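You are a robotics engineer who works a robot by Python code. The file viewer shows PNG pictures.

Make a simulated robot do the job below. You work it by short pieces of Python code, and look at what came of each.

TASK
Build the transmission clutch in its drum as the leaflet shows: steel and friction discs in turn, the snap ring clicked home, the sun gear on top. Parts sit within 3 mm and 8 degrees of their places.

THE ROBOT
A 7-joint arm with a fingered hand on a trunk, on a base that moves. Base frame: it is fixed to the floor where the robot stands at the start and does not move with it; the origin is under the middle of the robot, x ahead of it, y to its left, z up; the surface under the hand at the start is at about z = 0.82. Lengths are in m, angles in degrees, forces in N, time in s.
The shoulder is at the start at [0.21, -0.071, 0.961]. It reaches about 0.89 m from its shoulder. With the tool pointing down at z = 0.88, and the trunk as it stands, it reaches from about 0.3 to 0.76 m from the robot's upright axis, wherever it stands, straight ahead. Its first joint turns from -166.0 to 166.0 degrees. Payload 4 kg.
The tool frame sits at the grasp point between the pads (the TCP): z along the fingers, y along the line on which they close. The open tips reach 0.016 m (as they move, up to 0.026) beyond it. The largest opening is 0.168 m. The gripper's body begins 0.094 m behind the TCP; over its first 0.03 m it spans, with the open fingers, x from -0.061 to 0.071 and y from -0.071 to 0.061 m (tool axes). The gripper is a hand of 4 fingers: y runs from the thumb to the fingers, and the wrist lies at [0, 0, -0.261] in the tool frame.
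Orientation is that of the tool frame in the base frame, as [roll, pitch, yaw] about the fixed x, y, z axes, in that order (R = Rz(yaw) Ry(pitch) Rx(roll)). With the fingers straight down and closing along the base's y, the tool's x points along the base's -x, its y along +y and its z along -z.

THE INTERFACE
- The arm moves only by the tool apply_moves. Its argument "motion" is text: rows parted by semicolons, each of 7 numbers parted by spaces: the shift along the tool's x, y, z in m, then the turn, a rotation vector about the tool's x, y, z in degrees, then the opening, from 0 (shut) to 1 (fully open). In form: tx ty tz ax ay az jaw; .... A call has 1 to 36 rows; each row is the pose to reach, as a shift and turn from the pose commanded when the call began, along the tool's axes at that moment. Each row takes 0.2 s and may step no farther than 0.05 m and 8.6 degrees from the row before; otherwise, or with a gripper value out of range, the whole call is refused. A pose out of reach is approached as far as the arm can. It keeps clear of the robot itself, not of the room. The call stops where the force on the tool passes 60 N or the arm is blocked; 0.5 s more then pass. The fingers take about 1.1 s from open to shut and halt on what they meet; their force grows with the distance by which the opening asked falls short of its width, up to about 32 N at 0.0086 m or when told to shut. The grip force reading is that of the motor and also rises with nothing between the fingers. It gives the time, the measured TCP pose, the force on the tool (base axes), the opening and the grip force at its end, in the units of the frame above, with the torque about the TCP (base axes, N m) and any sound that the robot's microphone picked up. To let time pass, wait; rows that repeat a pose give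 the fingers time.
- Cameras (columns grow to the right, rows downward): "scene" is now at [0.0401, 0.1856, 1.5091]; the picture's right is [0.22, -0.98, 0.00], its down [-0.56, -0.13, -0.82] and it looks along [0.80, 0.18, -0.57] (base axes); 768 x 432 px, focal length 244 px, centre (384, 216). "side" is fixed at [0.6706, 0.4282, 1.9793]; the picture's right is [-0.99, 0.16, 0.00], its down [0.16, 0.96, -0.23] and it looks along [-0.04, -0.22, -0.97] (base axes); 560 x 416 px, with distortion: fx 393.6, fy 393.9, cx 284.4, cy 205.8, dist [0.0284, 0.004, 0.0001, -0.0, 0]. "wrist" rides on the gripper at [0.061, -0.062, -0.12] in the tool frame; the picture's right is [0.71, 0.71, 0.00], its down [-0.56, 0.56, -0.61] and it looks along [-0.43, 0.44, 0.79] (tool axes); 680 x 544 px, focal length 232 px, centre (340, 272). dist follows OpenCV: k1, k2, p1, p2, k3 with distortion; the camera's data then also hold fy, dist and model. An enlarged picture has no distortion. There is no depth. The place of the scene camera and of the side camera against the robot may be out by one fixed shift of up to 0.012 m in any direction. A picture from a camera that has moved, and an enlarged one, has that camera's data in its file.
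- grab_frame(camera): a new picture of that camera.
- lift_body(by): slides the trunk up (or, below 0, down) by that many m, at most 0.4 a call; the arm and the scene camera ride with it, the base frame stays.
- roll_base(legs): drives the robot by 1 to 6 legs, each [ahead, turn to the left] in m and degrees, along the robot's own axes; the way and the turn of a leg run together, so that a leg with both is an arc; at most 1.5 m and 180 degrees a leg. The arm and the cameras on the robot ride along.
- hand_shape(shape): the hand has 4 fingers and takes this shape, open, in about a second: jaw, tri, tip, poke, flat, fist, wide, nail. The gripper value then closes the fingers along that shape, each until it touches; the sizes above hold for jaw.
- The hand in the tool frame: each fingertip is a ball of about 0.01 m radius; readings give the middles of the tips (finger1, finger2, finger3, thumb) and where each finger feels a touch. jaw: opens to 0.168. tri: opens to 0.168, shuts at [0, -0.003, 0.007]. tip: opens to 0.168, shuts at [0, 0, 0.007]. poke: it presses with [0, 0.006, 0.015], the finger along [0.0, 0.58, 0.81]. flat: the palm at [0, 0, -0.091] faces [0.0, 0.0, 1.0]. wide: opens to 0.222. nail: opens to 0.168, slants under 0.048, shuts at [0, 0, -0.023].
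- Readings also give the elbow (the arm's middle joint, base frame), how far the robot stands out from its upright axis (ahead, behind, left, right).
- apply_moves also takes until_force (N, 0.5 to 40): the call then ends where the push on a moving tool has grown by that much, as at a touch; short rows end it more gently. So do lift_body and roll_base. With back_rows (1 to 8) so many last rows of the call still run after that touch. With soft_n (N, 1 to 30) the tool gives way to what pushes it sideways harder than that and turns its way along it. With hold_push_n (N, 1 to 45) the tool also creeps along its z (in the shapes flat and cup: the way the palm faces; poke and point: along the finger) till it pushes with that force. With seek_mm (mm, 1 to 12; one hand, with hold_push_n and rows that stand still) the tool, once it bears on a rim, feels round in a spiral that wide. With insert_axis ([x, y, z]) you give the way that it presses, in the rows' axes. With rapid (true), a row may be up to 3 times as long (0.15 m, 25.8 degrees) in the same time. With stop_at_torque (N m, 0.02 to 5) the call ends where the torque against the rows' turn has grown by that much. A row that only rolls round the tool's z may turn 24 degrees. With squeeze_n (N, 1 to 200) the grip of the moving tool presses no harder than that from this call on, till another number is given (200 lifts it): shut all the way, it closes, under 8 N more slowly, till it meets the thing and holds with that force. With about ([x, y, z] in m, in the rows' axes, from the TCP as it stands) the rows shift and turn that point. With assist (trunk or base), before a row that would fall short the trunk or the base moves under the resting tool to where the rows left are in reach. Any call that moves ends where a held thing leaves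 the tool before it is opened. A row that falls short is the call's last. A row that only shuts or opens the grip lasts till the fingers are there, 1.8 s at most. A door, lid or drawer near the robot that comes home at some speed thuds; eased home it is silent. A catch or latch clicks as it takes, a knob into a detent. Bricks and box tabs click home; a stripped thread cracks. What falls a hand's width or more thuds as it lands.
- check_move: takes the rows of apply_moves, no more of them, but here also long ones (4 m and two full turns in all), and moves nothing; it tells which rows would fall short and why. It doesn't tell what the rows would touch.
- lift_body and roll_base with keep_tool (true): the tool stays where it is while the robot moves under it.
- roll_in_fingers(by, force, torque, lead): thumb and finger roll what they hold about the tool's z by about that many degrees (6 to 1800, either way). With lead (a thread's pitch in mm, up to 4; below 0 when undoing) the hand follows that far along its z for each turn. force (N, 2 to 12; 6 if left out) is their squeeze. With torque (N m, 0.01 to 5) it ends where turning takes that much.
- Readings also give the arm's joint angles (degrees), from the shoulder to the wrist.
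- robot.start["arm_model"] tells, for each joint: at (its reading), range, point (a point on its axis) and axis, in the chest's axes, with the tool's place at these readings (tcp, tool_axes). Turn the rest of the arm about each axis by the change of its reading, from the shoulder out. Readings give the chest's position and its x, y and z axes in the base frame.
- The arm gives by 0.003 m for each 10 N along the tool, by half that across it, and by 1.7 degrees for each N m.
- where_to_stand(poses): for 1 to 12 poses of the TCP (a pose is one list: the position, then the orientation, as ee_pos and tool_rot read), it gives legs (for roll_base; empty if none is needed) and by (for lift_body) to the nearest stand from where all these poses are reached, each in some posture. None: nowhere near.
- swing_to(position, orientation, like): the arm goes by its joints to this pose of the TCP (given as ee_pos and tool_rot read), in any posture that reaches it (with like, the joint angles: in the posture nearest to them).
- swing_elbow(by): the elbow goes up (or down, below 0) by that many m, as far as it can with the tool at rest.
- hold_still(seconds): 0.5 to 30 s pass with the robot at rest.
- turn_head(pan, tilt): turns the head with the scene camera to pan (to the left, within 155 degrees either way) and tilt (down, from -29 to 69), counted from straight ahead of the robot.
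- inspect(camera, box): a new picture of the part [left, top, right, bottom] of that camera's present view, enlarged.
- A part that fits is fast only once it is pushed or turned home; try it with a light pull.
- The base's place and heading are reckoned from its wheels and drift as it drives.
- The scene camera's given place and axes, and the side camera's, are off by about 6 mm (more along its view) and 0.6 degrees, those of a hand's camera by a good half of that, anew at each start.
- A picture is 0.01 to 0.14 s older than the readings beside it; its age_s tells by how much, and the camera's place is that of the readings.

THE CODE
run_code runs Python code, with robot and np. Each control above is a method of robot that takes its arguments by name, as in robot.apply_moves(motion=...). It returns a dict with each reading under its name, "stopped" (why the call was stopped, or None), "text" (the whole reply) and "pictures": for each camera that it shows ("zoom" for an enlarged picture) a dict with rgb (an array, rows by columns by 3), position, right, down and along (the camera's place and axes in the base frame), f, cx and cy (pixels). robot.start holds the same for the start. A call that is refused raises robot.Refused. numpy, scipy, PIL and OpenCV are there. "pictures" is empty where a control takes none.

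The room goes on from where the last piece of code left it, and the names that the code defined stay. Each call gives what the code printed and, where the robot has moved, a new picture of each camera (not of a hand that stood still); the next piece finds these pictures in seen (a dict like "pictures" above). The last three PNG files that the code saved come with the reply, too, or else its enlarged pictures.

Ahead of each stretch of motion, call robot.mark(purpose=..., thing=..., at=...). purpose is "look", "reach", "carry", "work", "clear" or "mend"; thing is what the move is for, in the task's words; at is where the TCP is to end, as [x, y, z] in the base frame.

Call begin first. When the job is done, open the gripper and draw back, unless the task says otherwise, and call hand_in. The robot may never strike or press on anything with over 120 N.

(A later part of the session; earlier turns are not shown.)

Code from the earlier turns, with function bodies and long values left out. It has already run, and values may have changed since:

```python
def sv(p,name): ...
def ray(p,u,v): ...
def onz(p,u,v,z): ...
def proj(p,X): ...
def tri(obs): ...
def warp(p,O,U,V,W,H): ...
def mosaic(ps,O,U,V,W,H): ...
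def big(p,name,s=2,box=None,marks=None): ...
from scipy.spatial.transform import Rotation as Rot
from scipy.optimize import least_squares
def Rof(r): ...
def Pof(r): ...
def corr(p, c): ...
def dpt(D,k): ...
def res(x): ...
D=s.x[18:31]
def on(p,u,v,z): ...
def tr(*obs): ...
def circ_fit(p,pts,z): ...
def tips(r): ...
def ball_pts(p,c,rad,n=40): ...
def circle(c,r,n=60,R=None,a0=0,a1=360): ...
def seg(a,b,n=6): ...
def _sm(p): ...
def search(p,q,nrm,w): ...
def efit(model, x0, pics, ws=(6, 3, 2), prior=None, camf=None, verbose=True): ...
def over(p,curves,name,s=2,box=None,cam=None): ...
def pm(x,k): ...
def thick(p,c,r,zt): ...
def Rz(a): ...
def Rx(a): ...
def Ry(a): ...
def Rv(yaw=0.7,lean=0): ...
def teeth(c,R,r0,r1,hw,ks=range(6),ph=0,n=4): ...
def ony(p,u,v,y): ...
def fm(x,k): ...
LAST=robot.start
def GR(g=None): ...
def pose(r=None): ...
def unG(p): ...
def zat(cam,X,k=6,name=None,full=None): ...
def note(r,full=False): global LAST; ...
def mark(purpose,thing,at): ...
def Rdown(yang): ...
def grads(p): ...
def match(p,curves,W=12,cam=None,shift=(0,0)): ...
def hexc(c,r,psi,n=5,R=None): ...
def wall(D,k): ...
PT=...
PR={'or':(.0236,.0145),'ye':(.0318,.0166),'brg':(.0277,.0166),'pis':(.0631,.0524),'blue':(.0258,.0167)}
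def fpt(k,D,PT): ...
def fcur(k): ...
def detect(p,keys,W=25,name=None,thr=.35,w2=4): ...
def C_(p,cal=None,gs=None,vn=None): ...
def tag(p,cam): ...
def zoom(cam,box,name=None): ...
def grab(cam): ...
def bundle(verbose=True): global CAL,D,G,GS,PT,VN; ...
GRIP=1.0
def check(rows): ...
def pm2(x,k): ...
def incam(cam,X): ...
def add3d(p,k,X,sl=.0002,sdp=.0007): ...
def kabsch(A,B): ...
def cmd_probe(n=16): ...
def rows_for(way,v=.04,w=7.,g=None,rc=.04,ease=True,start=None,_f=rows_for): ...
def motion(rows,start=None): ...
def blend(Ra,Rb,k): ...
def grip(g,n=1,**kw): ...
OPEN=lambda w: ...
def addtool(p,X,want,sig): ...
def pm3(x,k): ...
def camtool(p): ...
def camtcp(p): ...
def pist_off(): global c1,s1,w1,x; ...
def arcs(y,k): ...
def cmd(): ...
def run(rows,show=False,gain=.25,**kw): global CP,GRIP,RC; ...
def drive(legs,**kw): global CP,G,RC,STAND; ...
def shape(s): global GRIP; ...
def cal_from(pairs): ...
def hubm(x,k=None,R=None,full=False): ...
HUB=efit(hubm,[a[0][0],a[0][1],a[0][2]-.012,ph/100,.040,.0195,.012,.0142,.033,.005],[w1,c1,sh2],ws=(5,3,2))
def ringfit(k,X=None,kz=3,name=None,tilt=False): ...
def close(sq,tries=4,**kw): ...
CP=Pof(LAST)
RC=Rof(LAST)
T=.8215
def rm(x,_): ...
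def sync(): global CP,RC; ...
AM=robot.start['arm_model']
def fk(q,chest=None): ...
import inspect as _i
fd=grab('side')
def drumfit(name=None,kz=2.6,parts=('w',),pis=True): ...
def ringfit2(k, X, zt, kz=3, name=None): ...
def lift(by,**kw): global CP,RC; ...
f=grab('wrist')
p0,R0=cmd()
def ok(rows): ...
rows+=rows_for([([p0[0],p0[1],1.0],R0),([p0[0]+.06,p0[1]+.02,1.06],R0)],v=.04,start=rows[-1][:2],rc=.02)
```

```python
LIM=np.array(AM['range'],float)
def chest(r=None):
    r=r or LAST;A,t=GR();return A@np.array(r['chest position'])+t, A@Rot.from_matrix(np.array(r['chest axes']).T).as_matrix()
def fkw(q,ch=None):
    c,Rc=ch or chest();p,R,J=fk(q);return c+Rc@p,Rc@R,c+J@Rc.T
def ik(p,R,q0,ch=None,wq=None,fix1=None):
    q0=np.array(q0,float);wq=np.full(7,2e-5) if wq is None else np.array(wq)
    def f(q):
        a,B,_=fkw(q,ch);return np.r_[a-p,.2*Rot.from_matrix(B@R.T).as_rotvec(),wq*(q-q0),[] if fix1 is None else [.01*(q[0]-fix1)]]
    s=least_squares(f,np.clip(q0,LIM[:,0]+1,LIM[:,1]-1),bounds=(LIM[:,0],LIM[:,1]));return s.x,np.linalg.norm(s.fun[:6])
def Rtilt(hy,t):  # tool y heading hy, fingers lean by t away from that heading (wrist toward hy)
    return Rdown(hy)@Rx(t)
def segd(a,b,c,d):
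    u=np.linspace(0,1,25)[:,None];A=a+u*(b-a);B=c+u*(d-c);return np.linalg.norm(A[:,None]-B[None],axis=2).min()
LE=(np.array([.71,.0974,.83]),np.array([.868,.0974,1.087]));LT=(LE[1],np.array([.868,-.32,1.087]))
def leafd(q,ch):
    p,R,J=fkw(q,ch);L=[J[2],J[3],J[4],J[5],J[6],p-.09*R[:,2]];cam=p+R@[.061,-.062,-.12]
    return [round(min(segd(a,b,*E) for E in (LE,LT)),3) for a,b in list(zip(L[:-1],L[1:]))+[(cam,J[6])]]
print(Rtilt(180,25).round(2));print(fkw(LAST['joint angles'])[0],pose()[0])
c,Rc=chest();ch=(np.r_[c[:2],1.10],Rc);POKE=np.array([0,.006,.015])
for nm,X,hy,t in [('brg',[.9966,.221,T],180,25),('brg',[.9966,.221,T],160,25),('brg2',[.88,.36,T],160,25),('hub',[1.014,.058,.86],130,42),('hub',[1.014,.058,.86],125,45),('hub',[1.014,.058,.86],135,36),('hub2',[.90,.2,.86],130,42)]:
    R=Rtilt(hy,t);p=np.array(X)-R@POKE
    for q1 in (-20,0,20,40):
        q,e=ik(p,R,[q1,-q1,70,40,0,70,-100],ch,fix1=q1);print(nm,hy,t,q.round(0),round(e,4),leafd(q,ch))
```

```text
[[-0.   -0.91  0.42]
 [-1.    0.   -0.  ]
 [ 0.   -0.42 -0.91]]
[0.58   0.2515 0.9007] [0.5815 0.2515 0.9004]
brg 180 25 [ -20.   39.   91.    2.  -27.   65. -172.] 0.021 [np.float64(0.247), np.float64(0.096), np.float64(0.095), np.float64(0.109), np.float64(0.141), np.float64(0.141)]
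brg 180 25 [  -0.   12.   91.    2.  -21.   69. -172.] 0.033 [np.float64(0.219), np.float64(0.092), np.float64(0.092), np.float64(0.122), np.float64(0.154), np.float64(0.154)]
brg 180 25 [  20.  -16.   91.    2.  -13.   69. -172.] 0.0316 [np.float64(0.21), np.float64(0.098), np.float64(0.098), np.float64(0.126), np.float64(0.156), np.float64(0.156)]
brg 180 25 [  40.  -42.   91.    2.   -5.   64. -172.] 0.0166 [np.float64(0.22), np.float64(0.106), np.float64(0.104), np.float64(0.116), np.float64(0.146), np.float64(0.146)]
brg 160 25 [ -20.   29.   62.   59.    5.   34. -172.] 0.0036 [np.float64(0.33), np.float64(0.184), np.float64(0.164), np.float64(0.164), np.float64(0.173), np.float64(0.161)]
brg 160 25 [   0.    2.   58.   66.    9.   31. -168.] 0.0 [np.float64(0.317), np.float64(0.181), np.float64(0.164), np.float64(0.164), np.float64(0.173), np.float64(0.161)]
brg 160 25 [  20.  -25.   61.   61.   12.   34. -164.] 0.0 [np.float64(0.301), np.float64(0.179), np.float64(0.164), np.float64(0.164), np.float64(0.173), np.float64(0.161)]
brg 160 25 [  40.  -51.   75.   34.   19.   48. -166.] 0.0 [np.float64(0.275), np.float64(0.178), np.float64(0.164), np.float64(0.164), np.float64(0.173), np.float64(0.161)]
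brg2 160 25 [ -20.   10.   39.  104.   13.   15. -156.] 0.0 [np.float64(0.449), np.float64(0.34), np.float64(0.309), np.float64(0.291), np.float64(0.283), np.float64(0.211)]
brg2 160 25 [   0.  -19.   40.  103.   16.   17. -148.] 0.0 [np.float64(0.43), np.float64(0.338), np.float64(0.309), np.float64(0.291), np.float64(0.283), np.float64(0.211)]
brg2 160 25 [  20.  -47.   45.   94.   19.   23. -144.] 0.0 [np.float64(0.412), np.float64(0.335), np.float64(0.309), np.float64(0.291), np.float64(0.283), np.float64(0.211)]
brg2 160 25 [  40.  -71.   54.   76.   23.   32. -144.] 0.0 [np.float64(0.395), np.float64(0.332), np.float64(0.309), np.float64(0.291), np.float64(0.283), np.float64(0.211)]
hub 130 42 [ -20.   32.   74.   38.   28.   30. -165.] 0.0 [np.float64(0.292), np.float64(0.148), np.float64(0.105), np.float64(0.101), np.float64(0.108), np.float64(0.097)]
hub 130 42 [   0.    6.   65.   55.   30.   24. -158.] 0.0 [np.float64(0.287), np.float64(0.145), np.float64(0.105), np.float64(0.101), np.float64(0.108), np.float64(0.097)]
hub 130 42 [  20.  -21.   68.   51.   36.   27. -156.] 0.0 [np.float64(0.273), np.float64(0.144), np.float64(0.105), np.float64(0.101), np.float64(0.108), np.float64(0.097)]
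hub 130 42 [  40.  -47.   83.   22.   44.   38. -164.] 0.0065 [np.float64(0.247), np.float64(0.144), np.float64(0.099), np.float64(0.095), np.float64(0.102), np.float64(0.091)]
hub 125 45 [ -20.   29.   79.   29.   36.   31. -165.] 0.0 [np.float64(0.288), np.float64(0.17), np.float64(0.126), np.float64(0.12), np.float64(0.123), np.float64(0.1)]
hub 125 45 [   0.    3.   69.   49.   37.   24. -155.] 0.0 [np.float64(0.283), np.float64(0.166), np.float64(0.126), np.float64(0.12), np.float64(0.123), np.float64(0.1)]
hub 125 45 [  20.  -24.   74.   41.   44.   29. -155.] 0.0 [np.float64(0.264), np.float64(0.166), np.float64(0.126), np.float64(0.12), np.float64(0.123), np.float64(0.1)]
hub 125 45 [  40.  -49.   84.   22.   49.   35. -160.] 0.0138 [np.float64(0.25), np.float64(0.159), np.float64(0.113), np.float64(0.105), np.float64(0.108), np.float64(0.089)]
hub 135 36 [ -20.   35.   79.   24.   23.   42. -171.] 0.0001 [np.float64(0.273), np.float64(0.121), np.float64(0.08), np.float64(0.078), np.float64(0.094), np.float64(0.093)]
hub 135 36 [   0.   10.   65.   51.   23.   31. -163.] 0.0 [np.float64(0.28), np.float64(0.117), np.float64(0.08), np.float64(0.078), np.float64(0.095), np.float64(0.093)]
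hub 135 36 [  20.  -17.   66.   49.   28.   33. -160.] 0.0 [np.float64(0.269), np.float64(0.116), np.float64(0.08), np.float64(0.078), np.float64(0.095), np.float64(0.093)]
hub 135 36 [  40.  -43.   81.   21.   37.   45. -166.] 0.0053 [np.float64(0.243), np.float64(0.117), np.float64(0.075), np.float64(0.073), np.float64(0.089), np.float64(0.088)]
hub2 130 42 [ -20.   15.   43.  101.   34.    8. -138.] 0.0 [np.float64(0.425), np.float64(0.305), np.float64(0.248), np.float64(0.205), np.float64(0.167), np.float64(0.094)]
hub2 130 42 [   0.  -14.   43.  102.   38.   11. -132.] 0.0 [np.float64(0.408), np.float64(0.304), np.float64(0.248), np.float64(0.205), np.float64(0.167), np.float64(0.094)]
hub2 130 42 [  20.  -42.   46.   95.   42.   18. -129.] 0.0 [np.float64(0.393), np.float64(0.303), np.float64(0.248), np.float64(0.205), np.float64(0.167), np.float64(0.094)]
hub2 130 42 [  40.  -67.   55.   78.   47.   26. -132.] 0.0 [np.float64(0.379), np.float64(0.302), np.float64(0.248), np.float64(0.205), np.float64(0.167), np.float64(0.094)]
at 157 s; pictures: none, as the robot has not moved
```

```python
ch=(np.r_[c[:2],1.10],Rc);qn=np.array(LAST['joint angles']);p0,R0=cmd()
qa,e=ik(np.r_[p0[:2],1.05],R0,qn,ch);print(qa.round(),e)
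Rb=Rtilt(135,28);pb=np.array([.9966,.221,T])-Rb@POKE
for dz in (.10,.16):
  qb,e=ik(pb+[-.02,.02,dz],Rb,[10,-15,55,60,15,40,-140],ch,fix1=10);print(qb.round(),e)
  for s in np.linspace(0,1,11):
    q=qa+s*(qb-qa);p,R,J=fkw(q,ch);print(p.round(3),R[:,2].round(2),'elbow',J[3].round(2),min(leafd(q,ch)))
```

```text
[ 118. -123.   41.   49.  -68.   90. -108.] 1.4526415931771404e-05
[  10.  -23.   53.   57.   36.   48. -154.] 1.3754531883620957e-05
[0.581 0.251 1.05 ] [-0.  0. -1.] elbow [0.35 0.16 1.28] 0.252
[0.625 0.257 1.037] [-0.    0.06 -1.  ] elbow [0.38 0.15 1.27] 0.211
[0.675 0.262 1.024] [ 0.02  0.11 -0.99] elbow [0.41 0.15 1.27] 0.169
[0.729 0.267 1.011] [ 0.05  0.14 -0.99] elbow [0.45 0.15 1.26] 0.13
[0.783 0.27  0.997] [ 0.1   0.14 -0.98] elbow [0.48 0.16 1.26] 0.099
[0.835 0.271 0.982] [ 0.16  0.12 -0.98] elbow [0.51 0.17 1.25] 0.081
[0.882 0.269 0.969] [ 0.22  0.08 -0.97] elbow [0.54 0.19 1.25] 0.08
[0.922 0.265 0.956] [ 0.27  0.   -0.96] elbow [0.57 0.22 1.24] 0.091
[0.952 0.259 0.946] [ 0.3  -0.09 -0.95] elbow [0.59 0.25 1.24] 0.105
[0.97  0.251 0.94 ] [ 0.33 -0.2  -0.92] elbow [0.61 0.28 1.23] 0.115
[0.975 0.242 0.938] [ 0.33 -0.33 -0.88] elbow [0.62 0.31 1.23] 0.121
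[  10.  -25.   56.   40.   51.   59. -170.] 0.0001472539625883526
[0.581 0.251 1.05 ] [-0.  0. -1.] elbow [0.35 0.16 1.28] 0.252
[0.631 0.253 1.043] [ 0.02  0.05 -1.  ] elbow [0.38 0.15 1.27] 0.211
[0.686 0.255 1.035] [ 0.05  0.08 -1.  ] elbow [0.42 0.15 1.26] 0.169
[0.743 0.257 1.028] [ 0.09  0.1  -0.99] elbow [0.45 0.15 1.26] 0.13
[0.799 0.257 1.021] [ 0.15  0.1  -0.98] elbow [0.48 0.16 1.25] 0.099
[0.852 0.257 1.015] [ 0.21  0.08 -0.98] elbow [0.52 0.18 1.25] 0.084
[0.899 0.255 1.009] [ 0.26  0.03 -0.96] elbow [0.55 0.2  1.24] 0.087
[0.937 0.252 1.004] [ 0.31 -0.04 -0.95] elbow [0.57 0.22 1.24] 0.099
[0.963 0.248 1.   ] [ 0.34 -0.12 -0.93] elbow [0.59 0.25 1.23] 0.112
[0.976 0.245 0.998] [ 0.35 -0.22 -0.91] elbow [0.61 0.28 1.22] 0.121
[0.975 0.242 0.998] [ 0.33 -0.33 -0.88] elbow [0.62 0.32 1.22] 0.129
at 157 s; pictures: none, as the robot has not moved
```

```python
def swing(p,R,like):
    global CP,RC
    A,t=GR();e=Rot.from_matrix(A.T@R).as_euler('xyz',degrees=True)
    r=note(robot.swing_to(position=[float(a) for a in unG(p)],orientation=[float(a) for a in e],like=[float(a) for a in like]))
    CP=unG(p);RC=A.T@R;print('    q',r['joint angles'],'chest z',r['chest position'][2],'err',((pose()[0]-p)*1000).round(1));return r
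pe=np.array([.92,.32,.97]);qb,e=ik(pe,Rb,[10,-15,55,60,15,40,-140],ch,fix1=10);print(qb.round(),e)
print([ (fkw(qa+s*(qb-qa),ch)[0].round(2).tolist(),min(leafd(qa+s*(qb-qa),ch))) for s in np.linspace(0,1,8)])
r=lift(.105)
p0,R0=cmd();rows=rows_for([(np.r_[p0[:2],1.055],R0)],v=.03)
if ok(rows):
    r=run(rows);r=shape('poke');print(r['fingertips'],r['gripper_width'])
```

```text
[  10.  -35.   42.   71.   42.   49. -147.] 6.9204666981342574e-06
[([0.58, 0.25, 1.05], np.float64(0.252)), ([0.64, 0.27, 1.04], np.float64(0.206)), ([0.7, 0.29, 1.02], np.float64(0.165)), ([0.77, 0.3, 1.0], np.float64(0.137)), ([0.83, 0.32, 0.99], np.float64(0.13)), ([0.88, 0.32, 0.97], np.float64(0.141)), ([0.91, 0.32, 0.97], np.float64(0.159)), ([0.92, 0.32, 0.97], np.float64(0.182))]
t 158.7 p [0.5794 0.25   1.0032] rot [180.0, 0.1, -88.5] F [0.2, 0.0, 0.3] M [0.01, 0.02, 0.01] w 0.0612 g 0.0 stop None
    q [130.8, -132.8, 52.9, 37.1, -75.0, 89.8, -104.0] chest z 1.1002
t 159.8 p [0.5809 0.2499 1.0544] rot [179.9, 0.2, -88.5] F [0.2, -0.2, -0.2] M [0.0, 0.0, -0.02] w 0.0612 g 0.1 stop None
    joints allow a turn about the tool's z of: [310.0, -80.0]
    err mm [ 1.7 -0.5 -0.6] deg [-0.    0.17 -0.02] q [116.4, -121.9, 39.5, 50.5, -67.9, 89.7, -107.6] chest z 1.1002
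t 161.4 p [0.5807 0.2499 1.0545] rot [180.0, 0.1, -88.5] F [-0.2, -1.2, -0.3] M [0.01, 0.04, 0.0] w 0.0 g 0.0 stop None
[[0.0194, -0.0002, -0.0233], [-0.0004, 0.0207, -0.021], [-0.0198, 0.0001, -0.022], [-0.0003, 0.0016, 0.0059]] 0.0
at 161 s; pictures: scene, wrist, side
```

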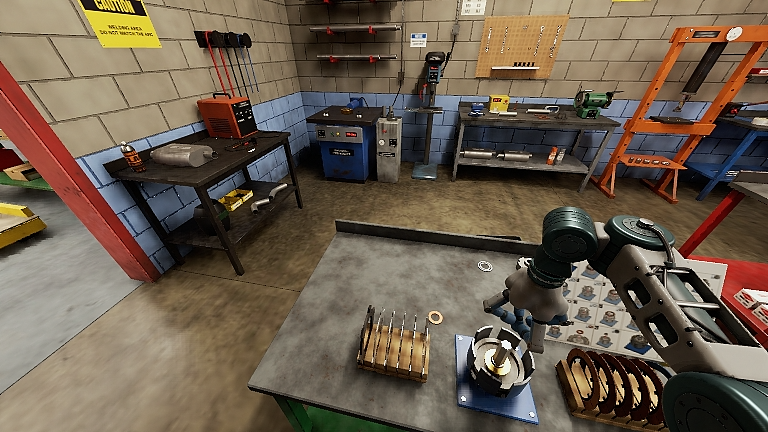

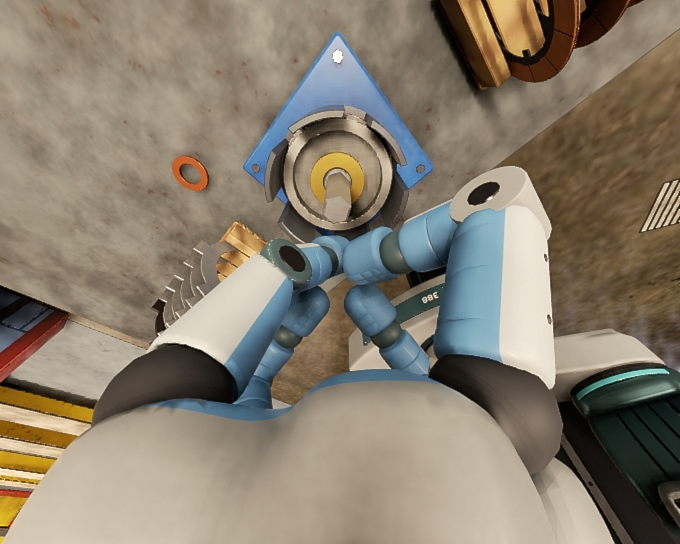

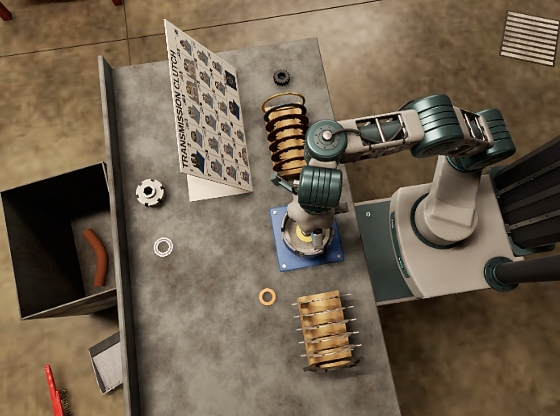

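```python
TH=np.array([0,.0016,.006]);Rb=Rtilt(145,22);Bq=np.array([.9966,.221,T+.0093])
ch=chest();qa=np.array(LAST['joint angles'])
ph=Bq+[0,0,.03]-Rb@TH;qh,e=ik(ph,Rb,[8,-15,55,60,15,40,-140],ch,fix1=8);print(qh.round(),e,leafd(qh,ch))
pe=np.array([.94,.29,.95]);qb,e=ik(pe,Rb,qh,ch,fix1=8);print(qb.round(),e)
print([ (fkw(qa+s*(qb-qa),ch)[0].round(2).tolist(),float(min(leafd(qa+s*(qb-qa),ch)))) for s in np.linspace(0,1,8)])
mark('reach','thrust bearing',Bq-Rb@TH)
r=swing(pe,Rb,qb)
rows=rows_for([(ph+[0,0,.03],Rb),(ph,Rb)],v=.035,rc=.03)
if ok(rows): r=run(rows,show=True)
f=grab('wrist');w=zat('wrist',PT['brg'],3,full=f);over(w,fcur('brg'),'a.png',2)
```

```text
[   8.  -13.   63.   51.   20.   47. -158.] 1.1693258959258521e-05 [np.float64(0.308), np.float64(0.208), np.float64(0.188), np.float64(0.182), np.float64(0.184), np.float64(0.149)]
[   8.  -22.   42.   72.   25.   49. -153.] 9.388892284765373e-06
[([0.58, 0.25, 1.05], 0.254), ([0.64, 0.26, 1.04], 0.201), ([0.7, 0.27, 1.02], 0.151), ([0.77, 0.28, 1.01], 0.113), ([0.84, 0.29, 0.99], 0.099), ([0.89, 0.29, 0.97], 0.11), ([0.92, 0.29, 0.96], 0.128), ([0.94, 0.29, 0.95], 0.143)]
t 164.8 p [0.9404 0.2898 0.9505] rot [-158.1, -0.1, -124.0] F [0.8, -0.4, 0.4] M [0.01, -0.01, 0.0] w 0.0 g 0.0 stop None
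    q [8.2, -22.3, 42.2, 71.6, 25.1, 48.6, -153.0] chest z 1.1015 err [ 0.4 -0.2  0.5]
t 166.4 p [0.9965 0.2216 0.8661] rot [-158.0, -0.1, -124.2] F [0.6, -0.9, -0.1] M [-0.01, 0.0, -0.01] w 0.0 g 0.1 stop None
    joints allow a turn about the tool's z of: [340.0, -10.0]
    err mm [ 0.5  0.1 -0.9] deg [-0.08  0.06  0.01] q [8.2, -12.9, 62.8, 51.1, 20.4, 46.9, -158.0] chest z 1.1015
    tips [[0.0208, 0.0003, -0.0256], [-0.0001, 0.0211, -0.0255], [-0.0216, 0.0003, -0.0257], [0.0006, -0.0004, 0.0069]]
at 166 s; pictures: scene, wrist, side, a.png
```

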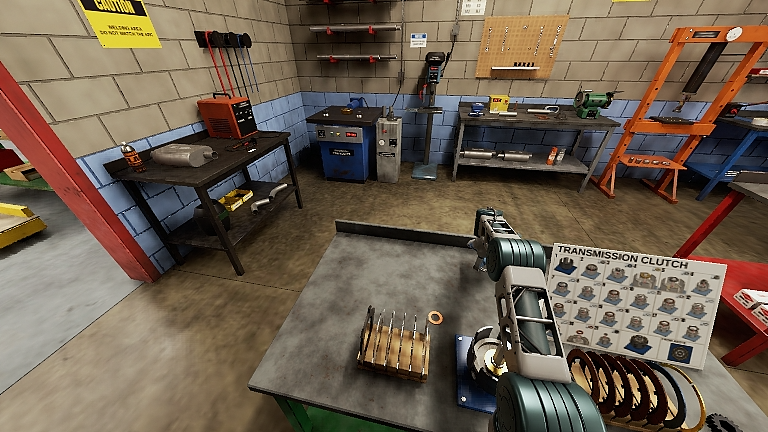

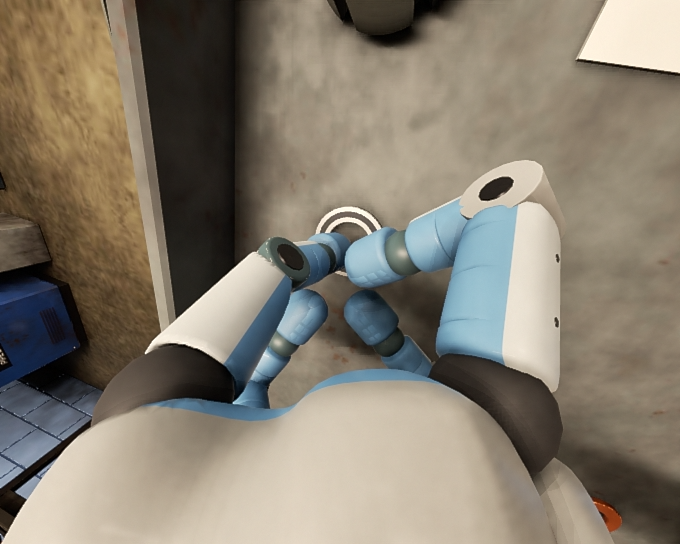

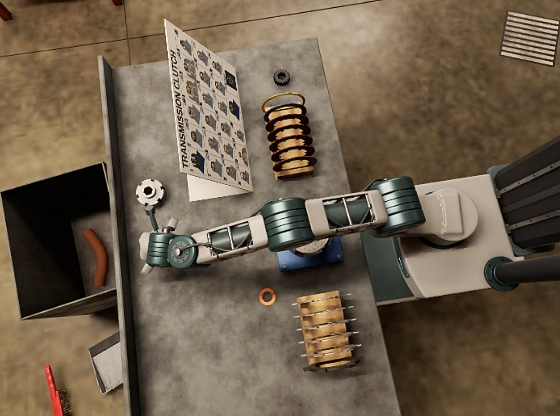

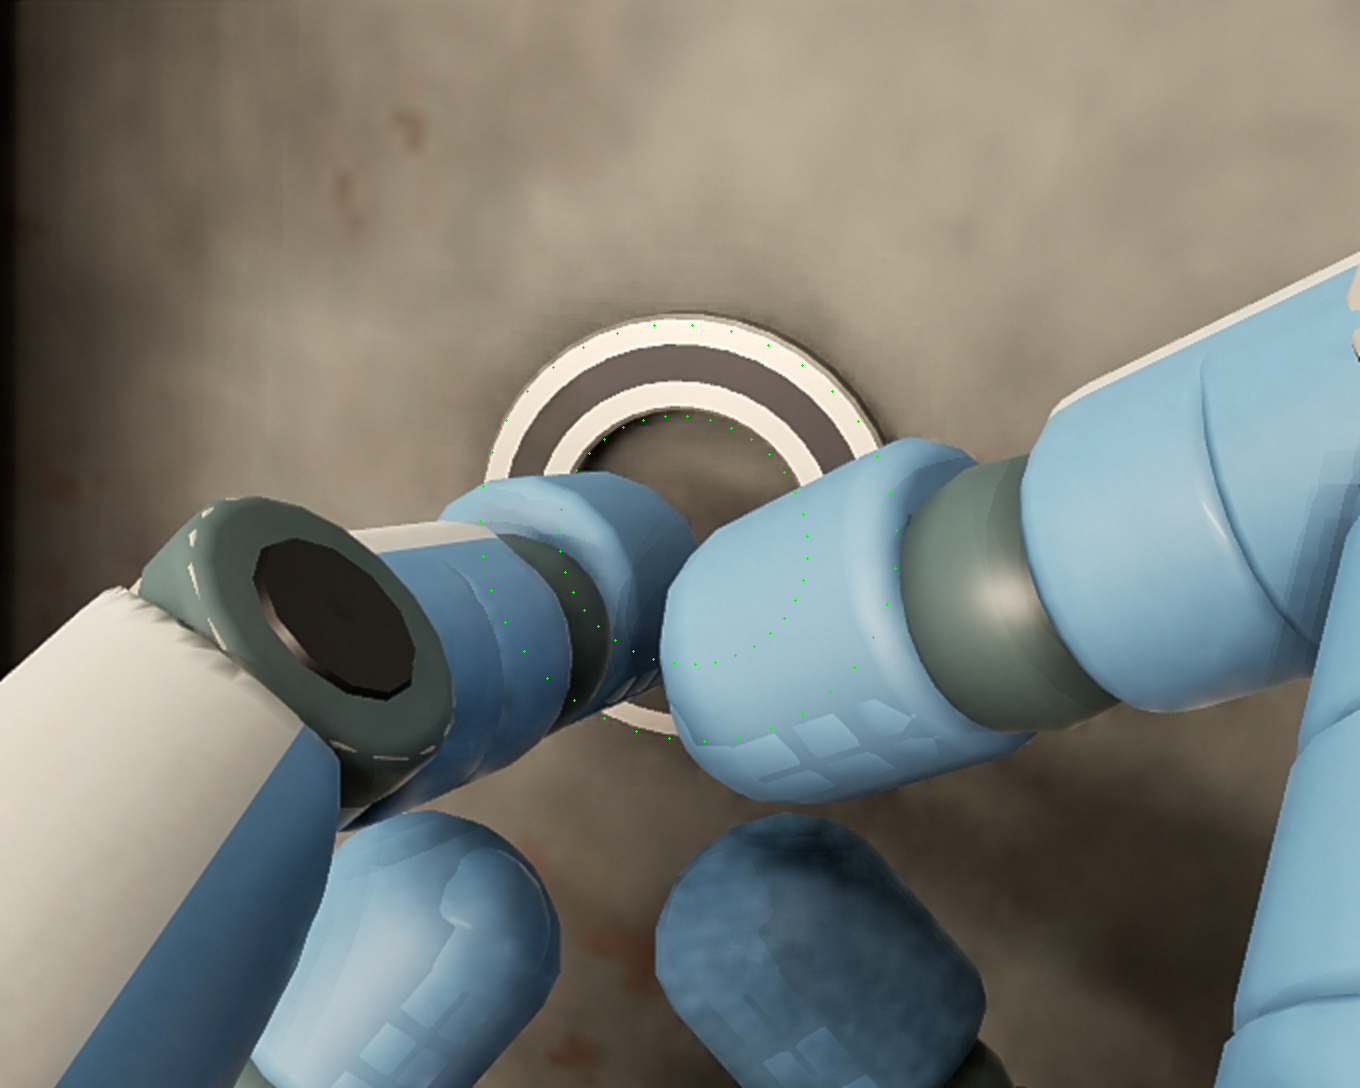

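```python
TH=np.array([0,0,.0069]);pt=Bq+[0,-.001,0]-Rb@TH
r=run(rows_for([(pt+[0,0,.006],Rb)],v=.012,ease=False)+[(pt+[0,0,dz],Rb,GRIP) for dz in (.003,0,-.003,-.006)],show=True,until_force=2)
p,R=pose();print('ball bottom z',(p+R@TH)[2]-.0093)
f=grab('wrist');w=zat('wrist',PT['brg'],3,full=f);over(w,fcur('brg'),'a.png',2)
```

```text
t 168.7 p [0.9942 0.2225 0.8358] rot [-158.0, 0.1, -124.1] F [-0.2, 0.5, 0.7] M [0.02, 0.01, -0.01] w 0.0 g 0.1 stop stopped in row 6: the force on the tool changed by as much as was asked; the commanded pose now lies on the row's line, as far along as the tool got
    touch: [-, -, -, [-0.0016, 0.0, 0.0176]]
    joints allow a turn about the tool's z of: [340.0, -10.0]
    stopped in row 6: the force on the tool changed by as much as was asked; the commanded pose now lies on the row's line, as far along as the tool got
    err mm [-0.3  1.   4.6] deg [ 0.08 -0.06  0.11] q [8.3, -12.9, 65.7, 51.8, 19.1, 43.5, -156.3] chest z 1.1015
    tips [[0.0208, 0.0003, -0.0256], [-0.0001, 0.0211, -0.0255], [-0.0216, 0.0003, -0.0257], [0.0006, -0.0004, 0.0069]]
ball bottom z 0.8201024411475408
at 169 s; pictures: scene, wrist, side, a.png
```

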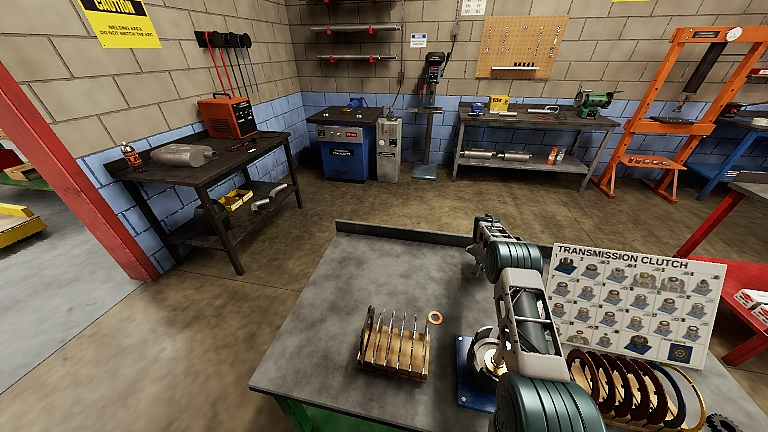

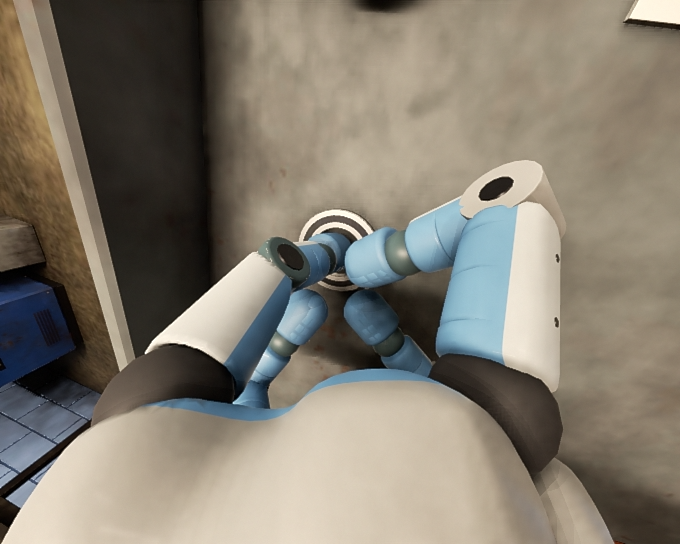

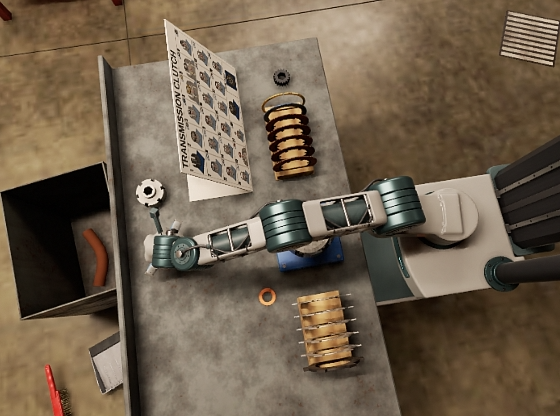

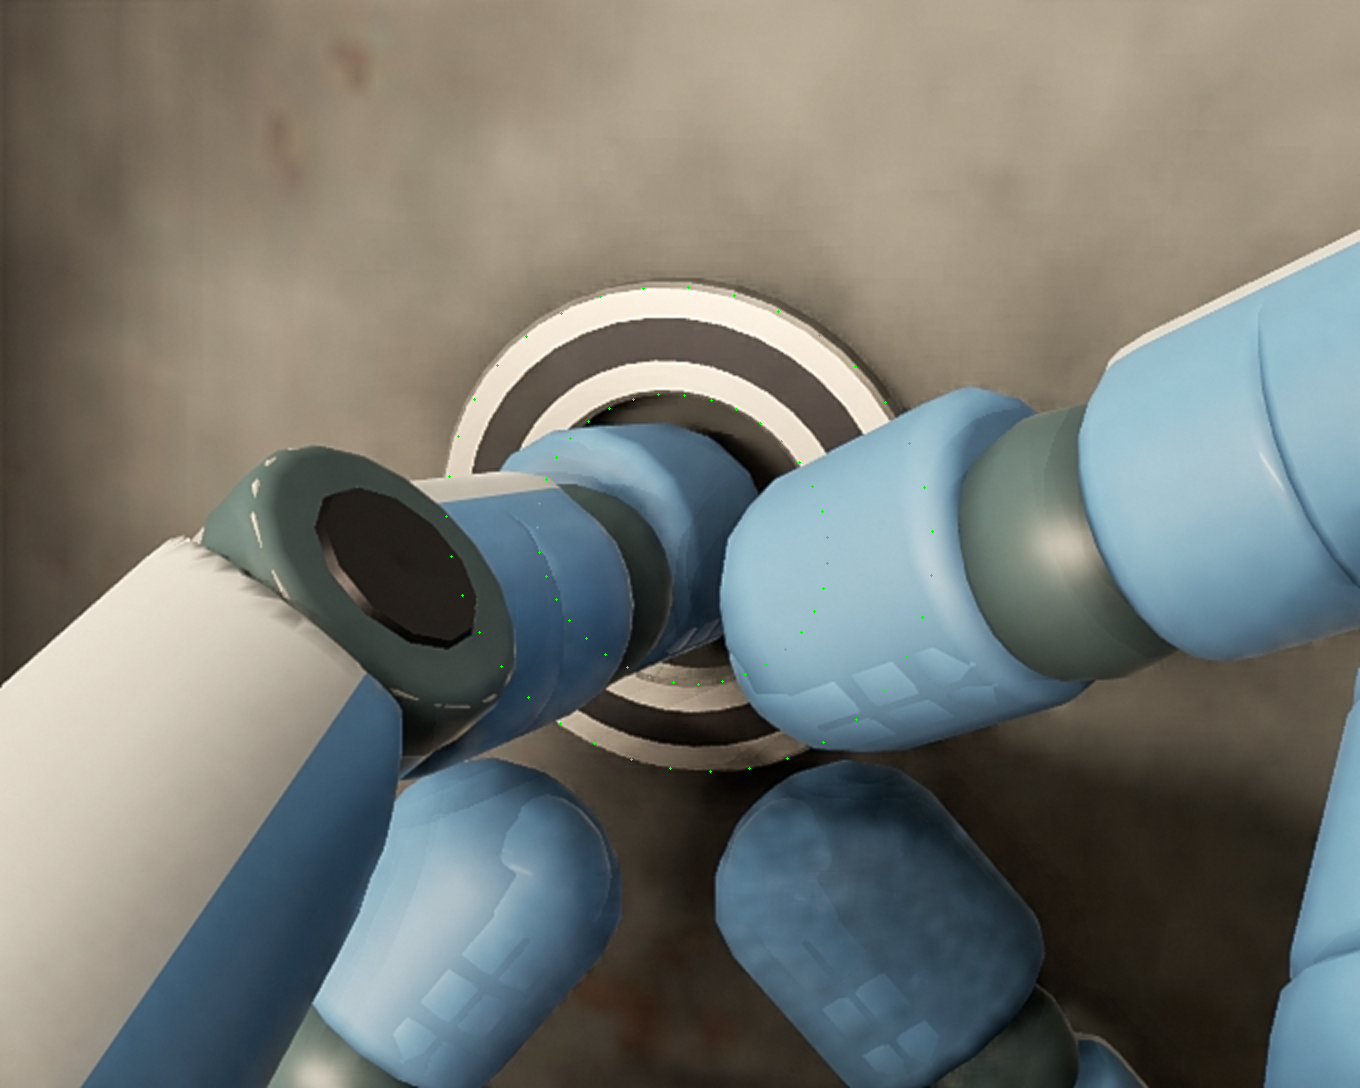

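```python
p0,R0=cmd();pe=np.array([.868,.362,p0[2]])
mark('carry','thrust bearing',pe)
rows=rows_for([(p0+(pe-p0)*.06,R0)],v=.005,ease=False);rows+=rows_for([(pe,R0)],v=.016,start=rows[-1][:2])
if ok(rows): r=run(rows,show=True,hold_push_n=2)
p,R=pose();f=grab('wrist');Xb=np.r_[(p+R@TH)[:2]+[.005,-.005],.8262];w=zat('wrist',Xb,3,full=f);over(w,[circle(Xb,a) for a in PR['brg']],'a.png',2)
```

```text
t 172.3 p [0.8698 0.3618 0.8417] rot [-157.9, 0.0, -124.1] F [0.0, 0.4, 0.0] M [0.01, 0.0, 0.0] w 0.0 g 0.1 stop None
    touch: [-, -, -, [-0.0015, -0.0007, 0.0178]]
    joints allow a turn about the tool's z of: [320.0, -40.0]
    err mm [ 1.8 -0.2  5.9] deg [-0.06 -0.08  0.11] q [5.6, -30.0, 43.1, 94.8, 21.5, 28.5, -133.6] chest z 1.1015
    tips [[0.0208, 0.0003, -0.0256], [-0.0001, 0.0211, -0.0255], [-0.0216, 0.0003, -0.0257], [0.0006, -0.0004, 0.0069]]
at 172 s; pictures: scene, wrist, side, a.png
```

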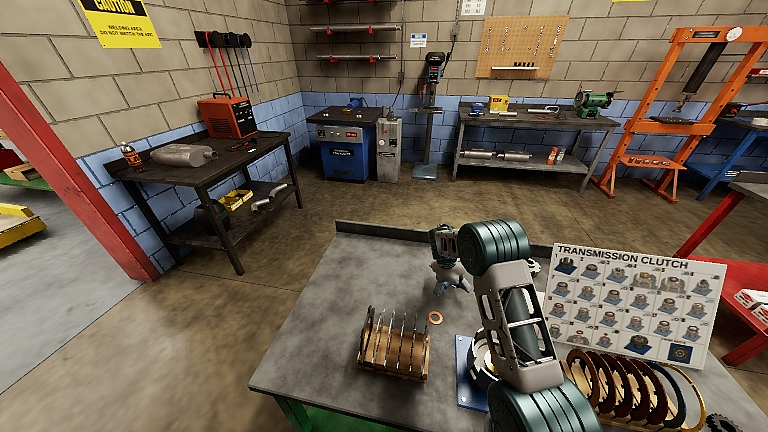

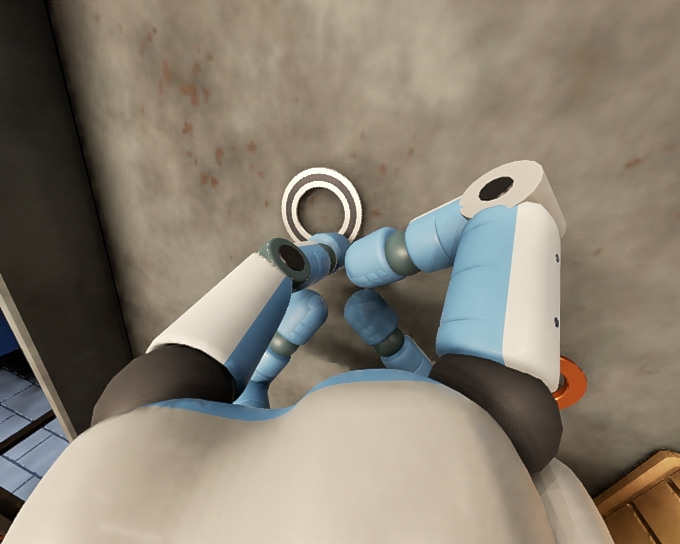

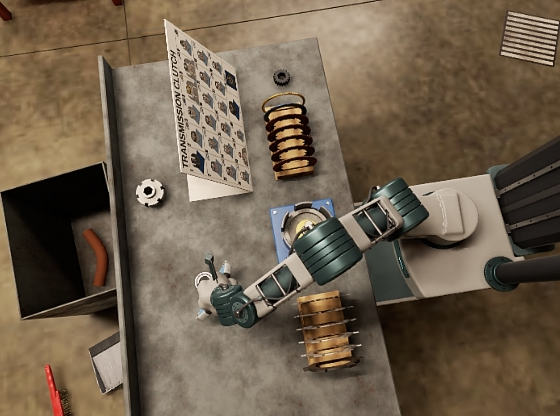

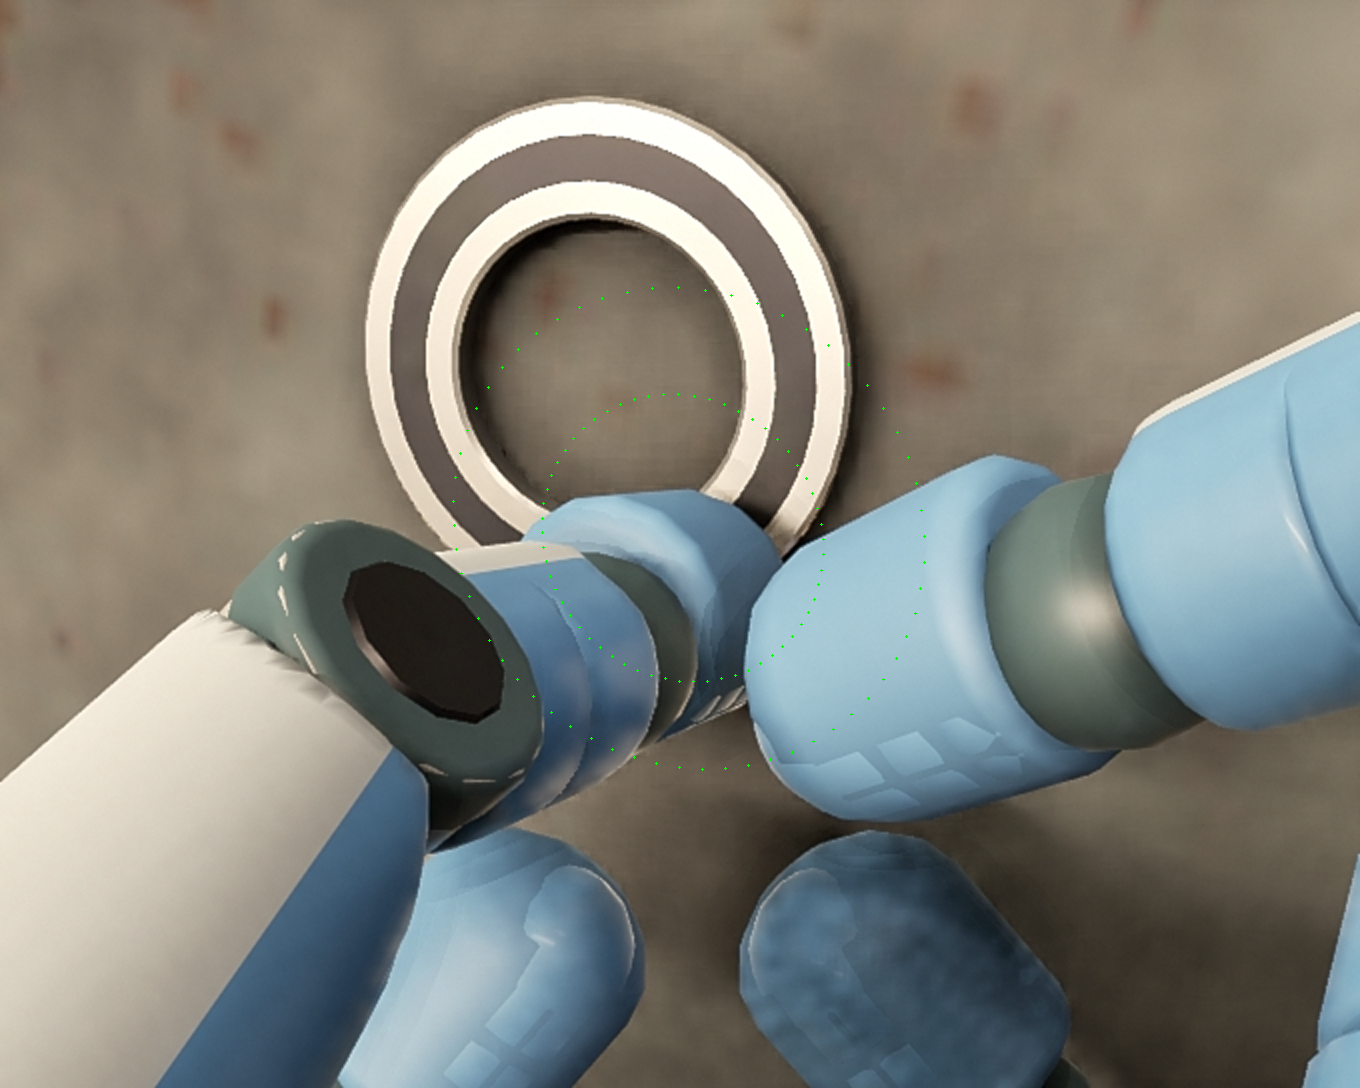

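```python
c_=on(C_(w),606/2,363/2,.8258);print(c_)
xb,P_,R_=ringfit2('brg',c_,.8258,3,'a.png')
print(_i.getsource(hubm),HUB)
fd=grab('side');zs=zat('side',[1.015,.057,.86],6,full=fd)
```

```text
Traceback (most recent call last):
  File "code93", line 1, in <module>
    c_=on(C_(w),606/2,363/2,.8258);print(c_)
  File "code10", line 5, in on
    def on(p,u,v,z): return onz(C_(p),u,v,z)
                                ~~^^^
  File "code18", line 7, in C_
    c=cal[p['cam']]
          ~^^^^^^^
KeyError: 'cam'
at 172 s; pictures: none, as the robot has not moved
```

```python
c_=on(w,606/2,363/2,.8258);print(c_)
xb,P_,R_=ringfit2('brg',c_,.8258,3,'a.png')
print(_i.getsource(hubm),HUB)
fd=grab('side');zs=zat('side',[1.015,.057,.86],6,full=fd)
over(zs,hubm(HUB),'b.png',2)
```

```text
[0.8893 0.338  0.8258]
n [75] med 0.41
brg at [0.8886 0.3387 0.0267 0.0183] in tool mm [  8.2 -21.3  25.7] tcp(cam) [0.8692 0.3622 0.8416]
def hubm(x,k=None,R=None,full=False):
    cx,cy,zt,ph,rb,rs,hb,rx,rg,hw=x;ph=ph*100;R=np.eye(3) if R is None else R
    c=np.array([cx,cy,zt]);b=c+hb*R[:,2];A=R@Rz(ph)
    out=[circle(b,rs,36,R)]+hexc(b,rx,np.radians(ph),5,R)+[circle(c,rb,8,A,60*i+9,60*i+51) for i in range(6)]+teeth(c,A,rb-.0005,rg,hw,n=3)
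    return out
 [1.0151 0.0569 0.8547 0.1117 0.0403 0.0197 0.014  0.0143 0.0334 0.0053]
at 172 s; pictures: a.png, b.png
```

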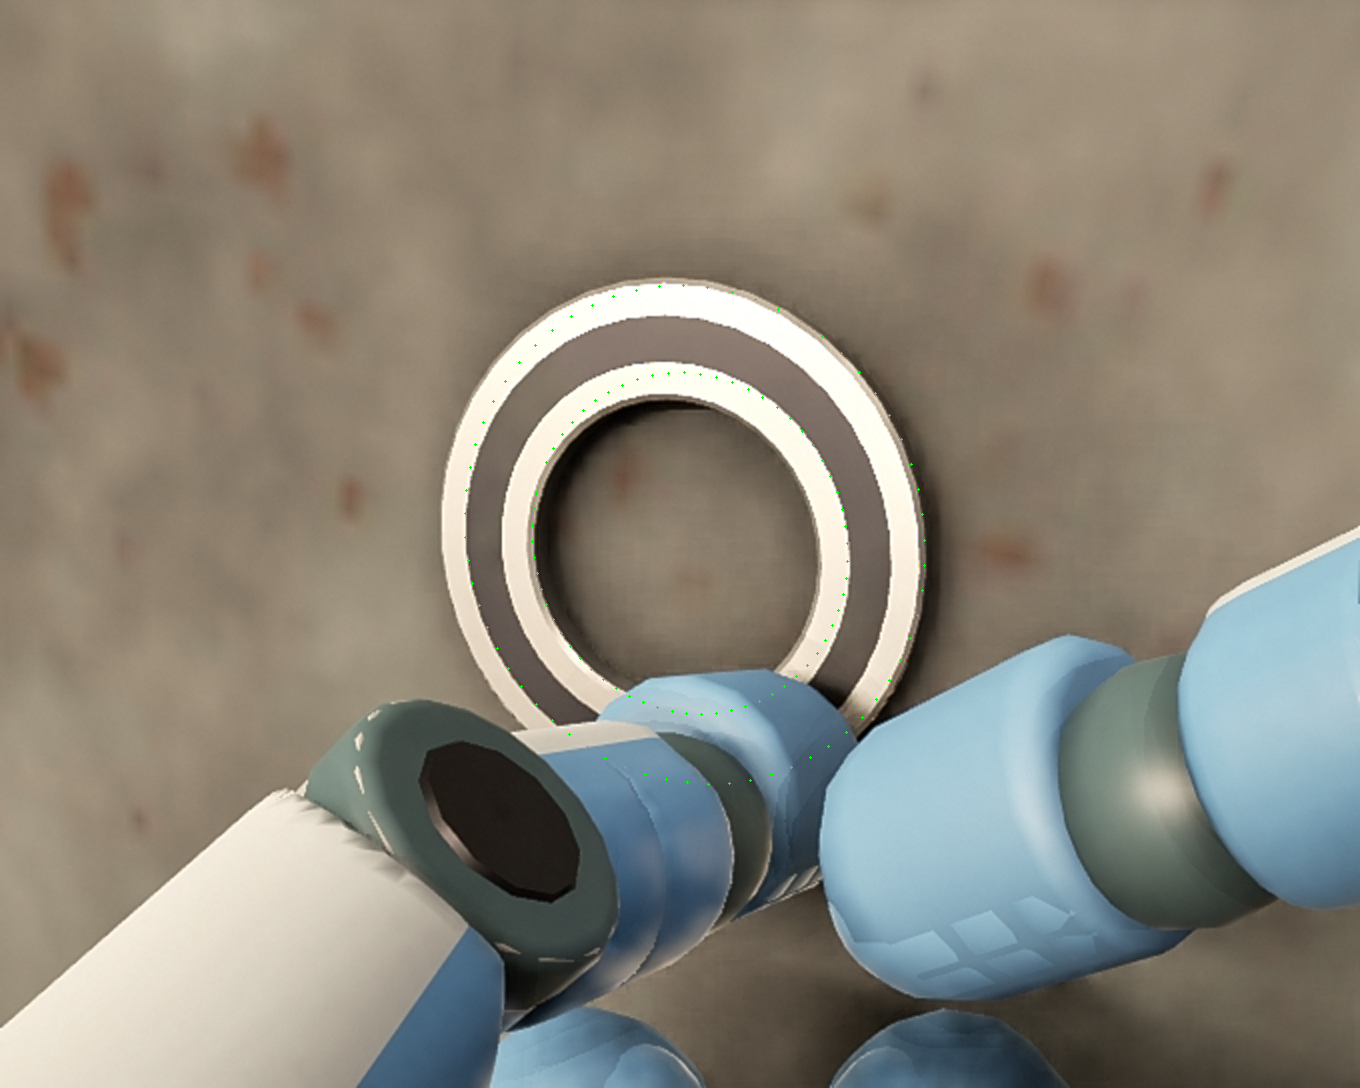

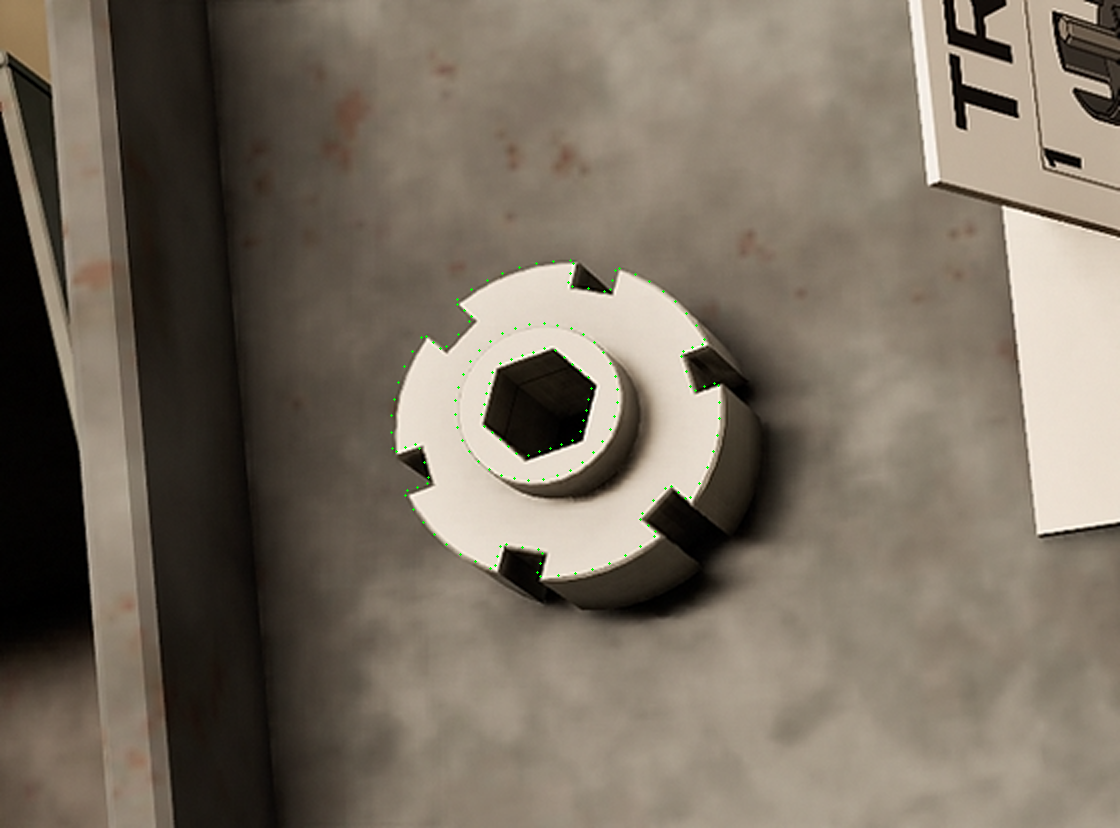

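```python
PT_old=dict(PT);BRG=np.array([.8893,.338,.8258])
HUB[:2]=[1.0146,.0574];Rh=Rtilt(130,34);sync();p0,R0=cmd()
hb=np.array([HUB[0],HUB[1],HUB[2]+HUB[6]]);ph=hb+[0,0,.028]-Rh@TH
rows=rows_for([(p0+[0,0,.09],R0),([1.0,.20,.935],Rh),(ph+[0,.005,.03],Rh),(ph,Rh)],v=.035,w=6,rc=.05)
q=np.array(LAST['joint angles']);ch=chest()
for p,R,g in rows[::2]+rows[-1:]:
    q,e=ik(p,R,q,ch);print(p.round(3),q.round(),round(e,4),float(min(leafd(q,ch))))
mark('reach','hub',hb-Rh@TH)
if ok(rows): r=run(rows,show=True)
f=grab('wrist');w=zat('wrist',hb,2.5,full=f);over(w,hubm(HUB),'a.png',2)
```

```text
[0.869 0.362 0.86 ] [   6.  -30.   41.   95.   22.   31. -135.] 0.0 0.209
[0.876 0.354 0.919] [   5.  -29.   34.   92.   25.   38. -139.] 0.0 0.201
[0.91  0.311 0.933] [   6.  -25.   38.   84.   29.   40. -144.] 0.0 0.166
[0.953 0.258 0.934] [   5.  -20.   46.   72.   34.   40. -149.] 0.0 0.129
[0.991 0.203 0.935] [   4.  -13.   56.   55.   39.   42. -155.] 0.0 0.104
[1.006 0.139 0.934] [   6.   -9.   61.   46.   38.   44. -161.] 0.0 0.084
[1.012 0.072 0.931] [   8.   -4.   67.   35.   36.   47. -167.] 0.0 0.081
[1.012 0.06  0.902] [   9.   -4.   70.   37.   33.   43. -164.] 0.0 0.087
[1.012 0.06  0.902] [   9.   -4.   70.   37.   33.   43. -164.] 0.0 0.087
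t 175.9 p [1.0143 0.0603 0.9008] rot [-146.2, 0.2, -139.3] F [0.5, 0.1, -0.1] M [0.0, -0.03, -0.06] w 0.0 g 0.0 stop None
    joints allow a turn about the tool's z of: [350.0, 0.0]
    err mm [ 2.1 -0.  -1.6] deg [ 0.28 -0.02 -0.09] q [8.2, -2.9, 69.9, 35.9, 32.7, 43.6, -164.6] chest z 1.1015
    tips [[0.0208, 0.0003, -0.0256], [-0.0001, 0.0211, -0.0255], [-0.0216, 0.0003, -0.0257], [0.0006, -0.0004, 0.0069]]
at 176 s; pictures: scene, wrist, side, a.png
```

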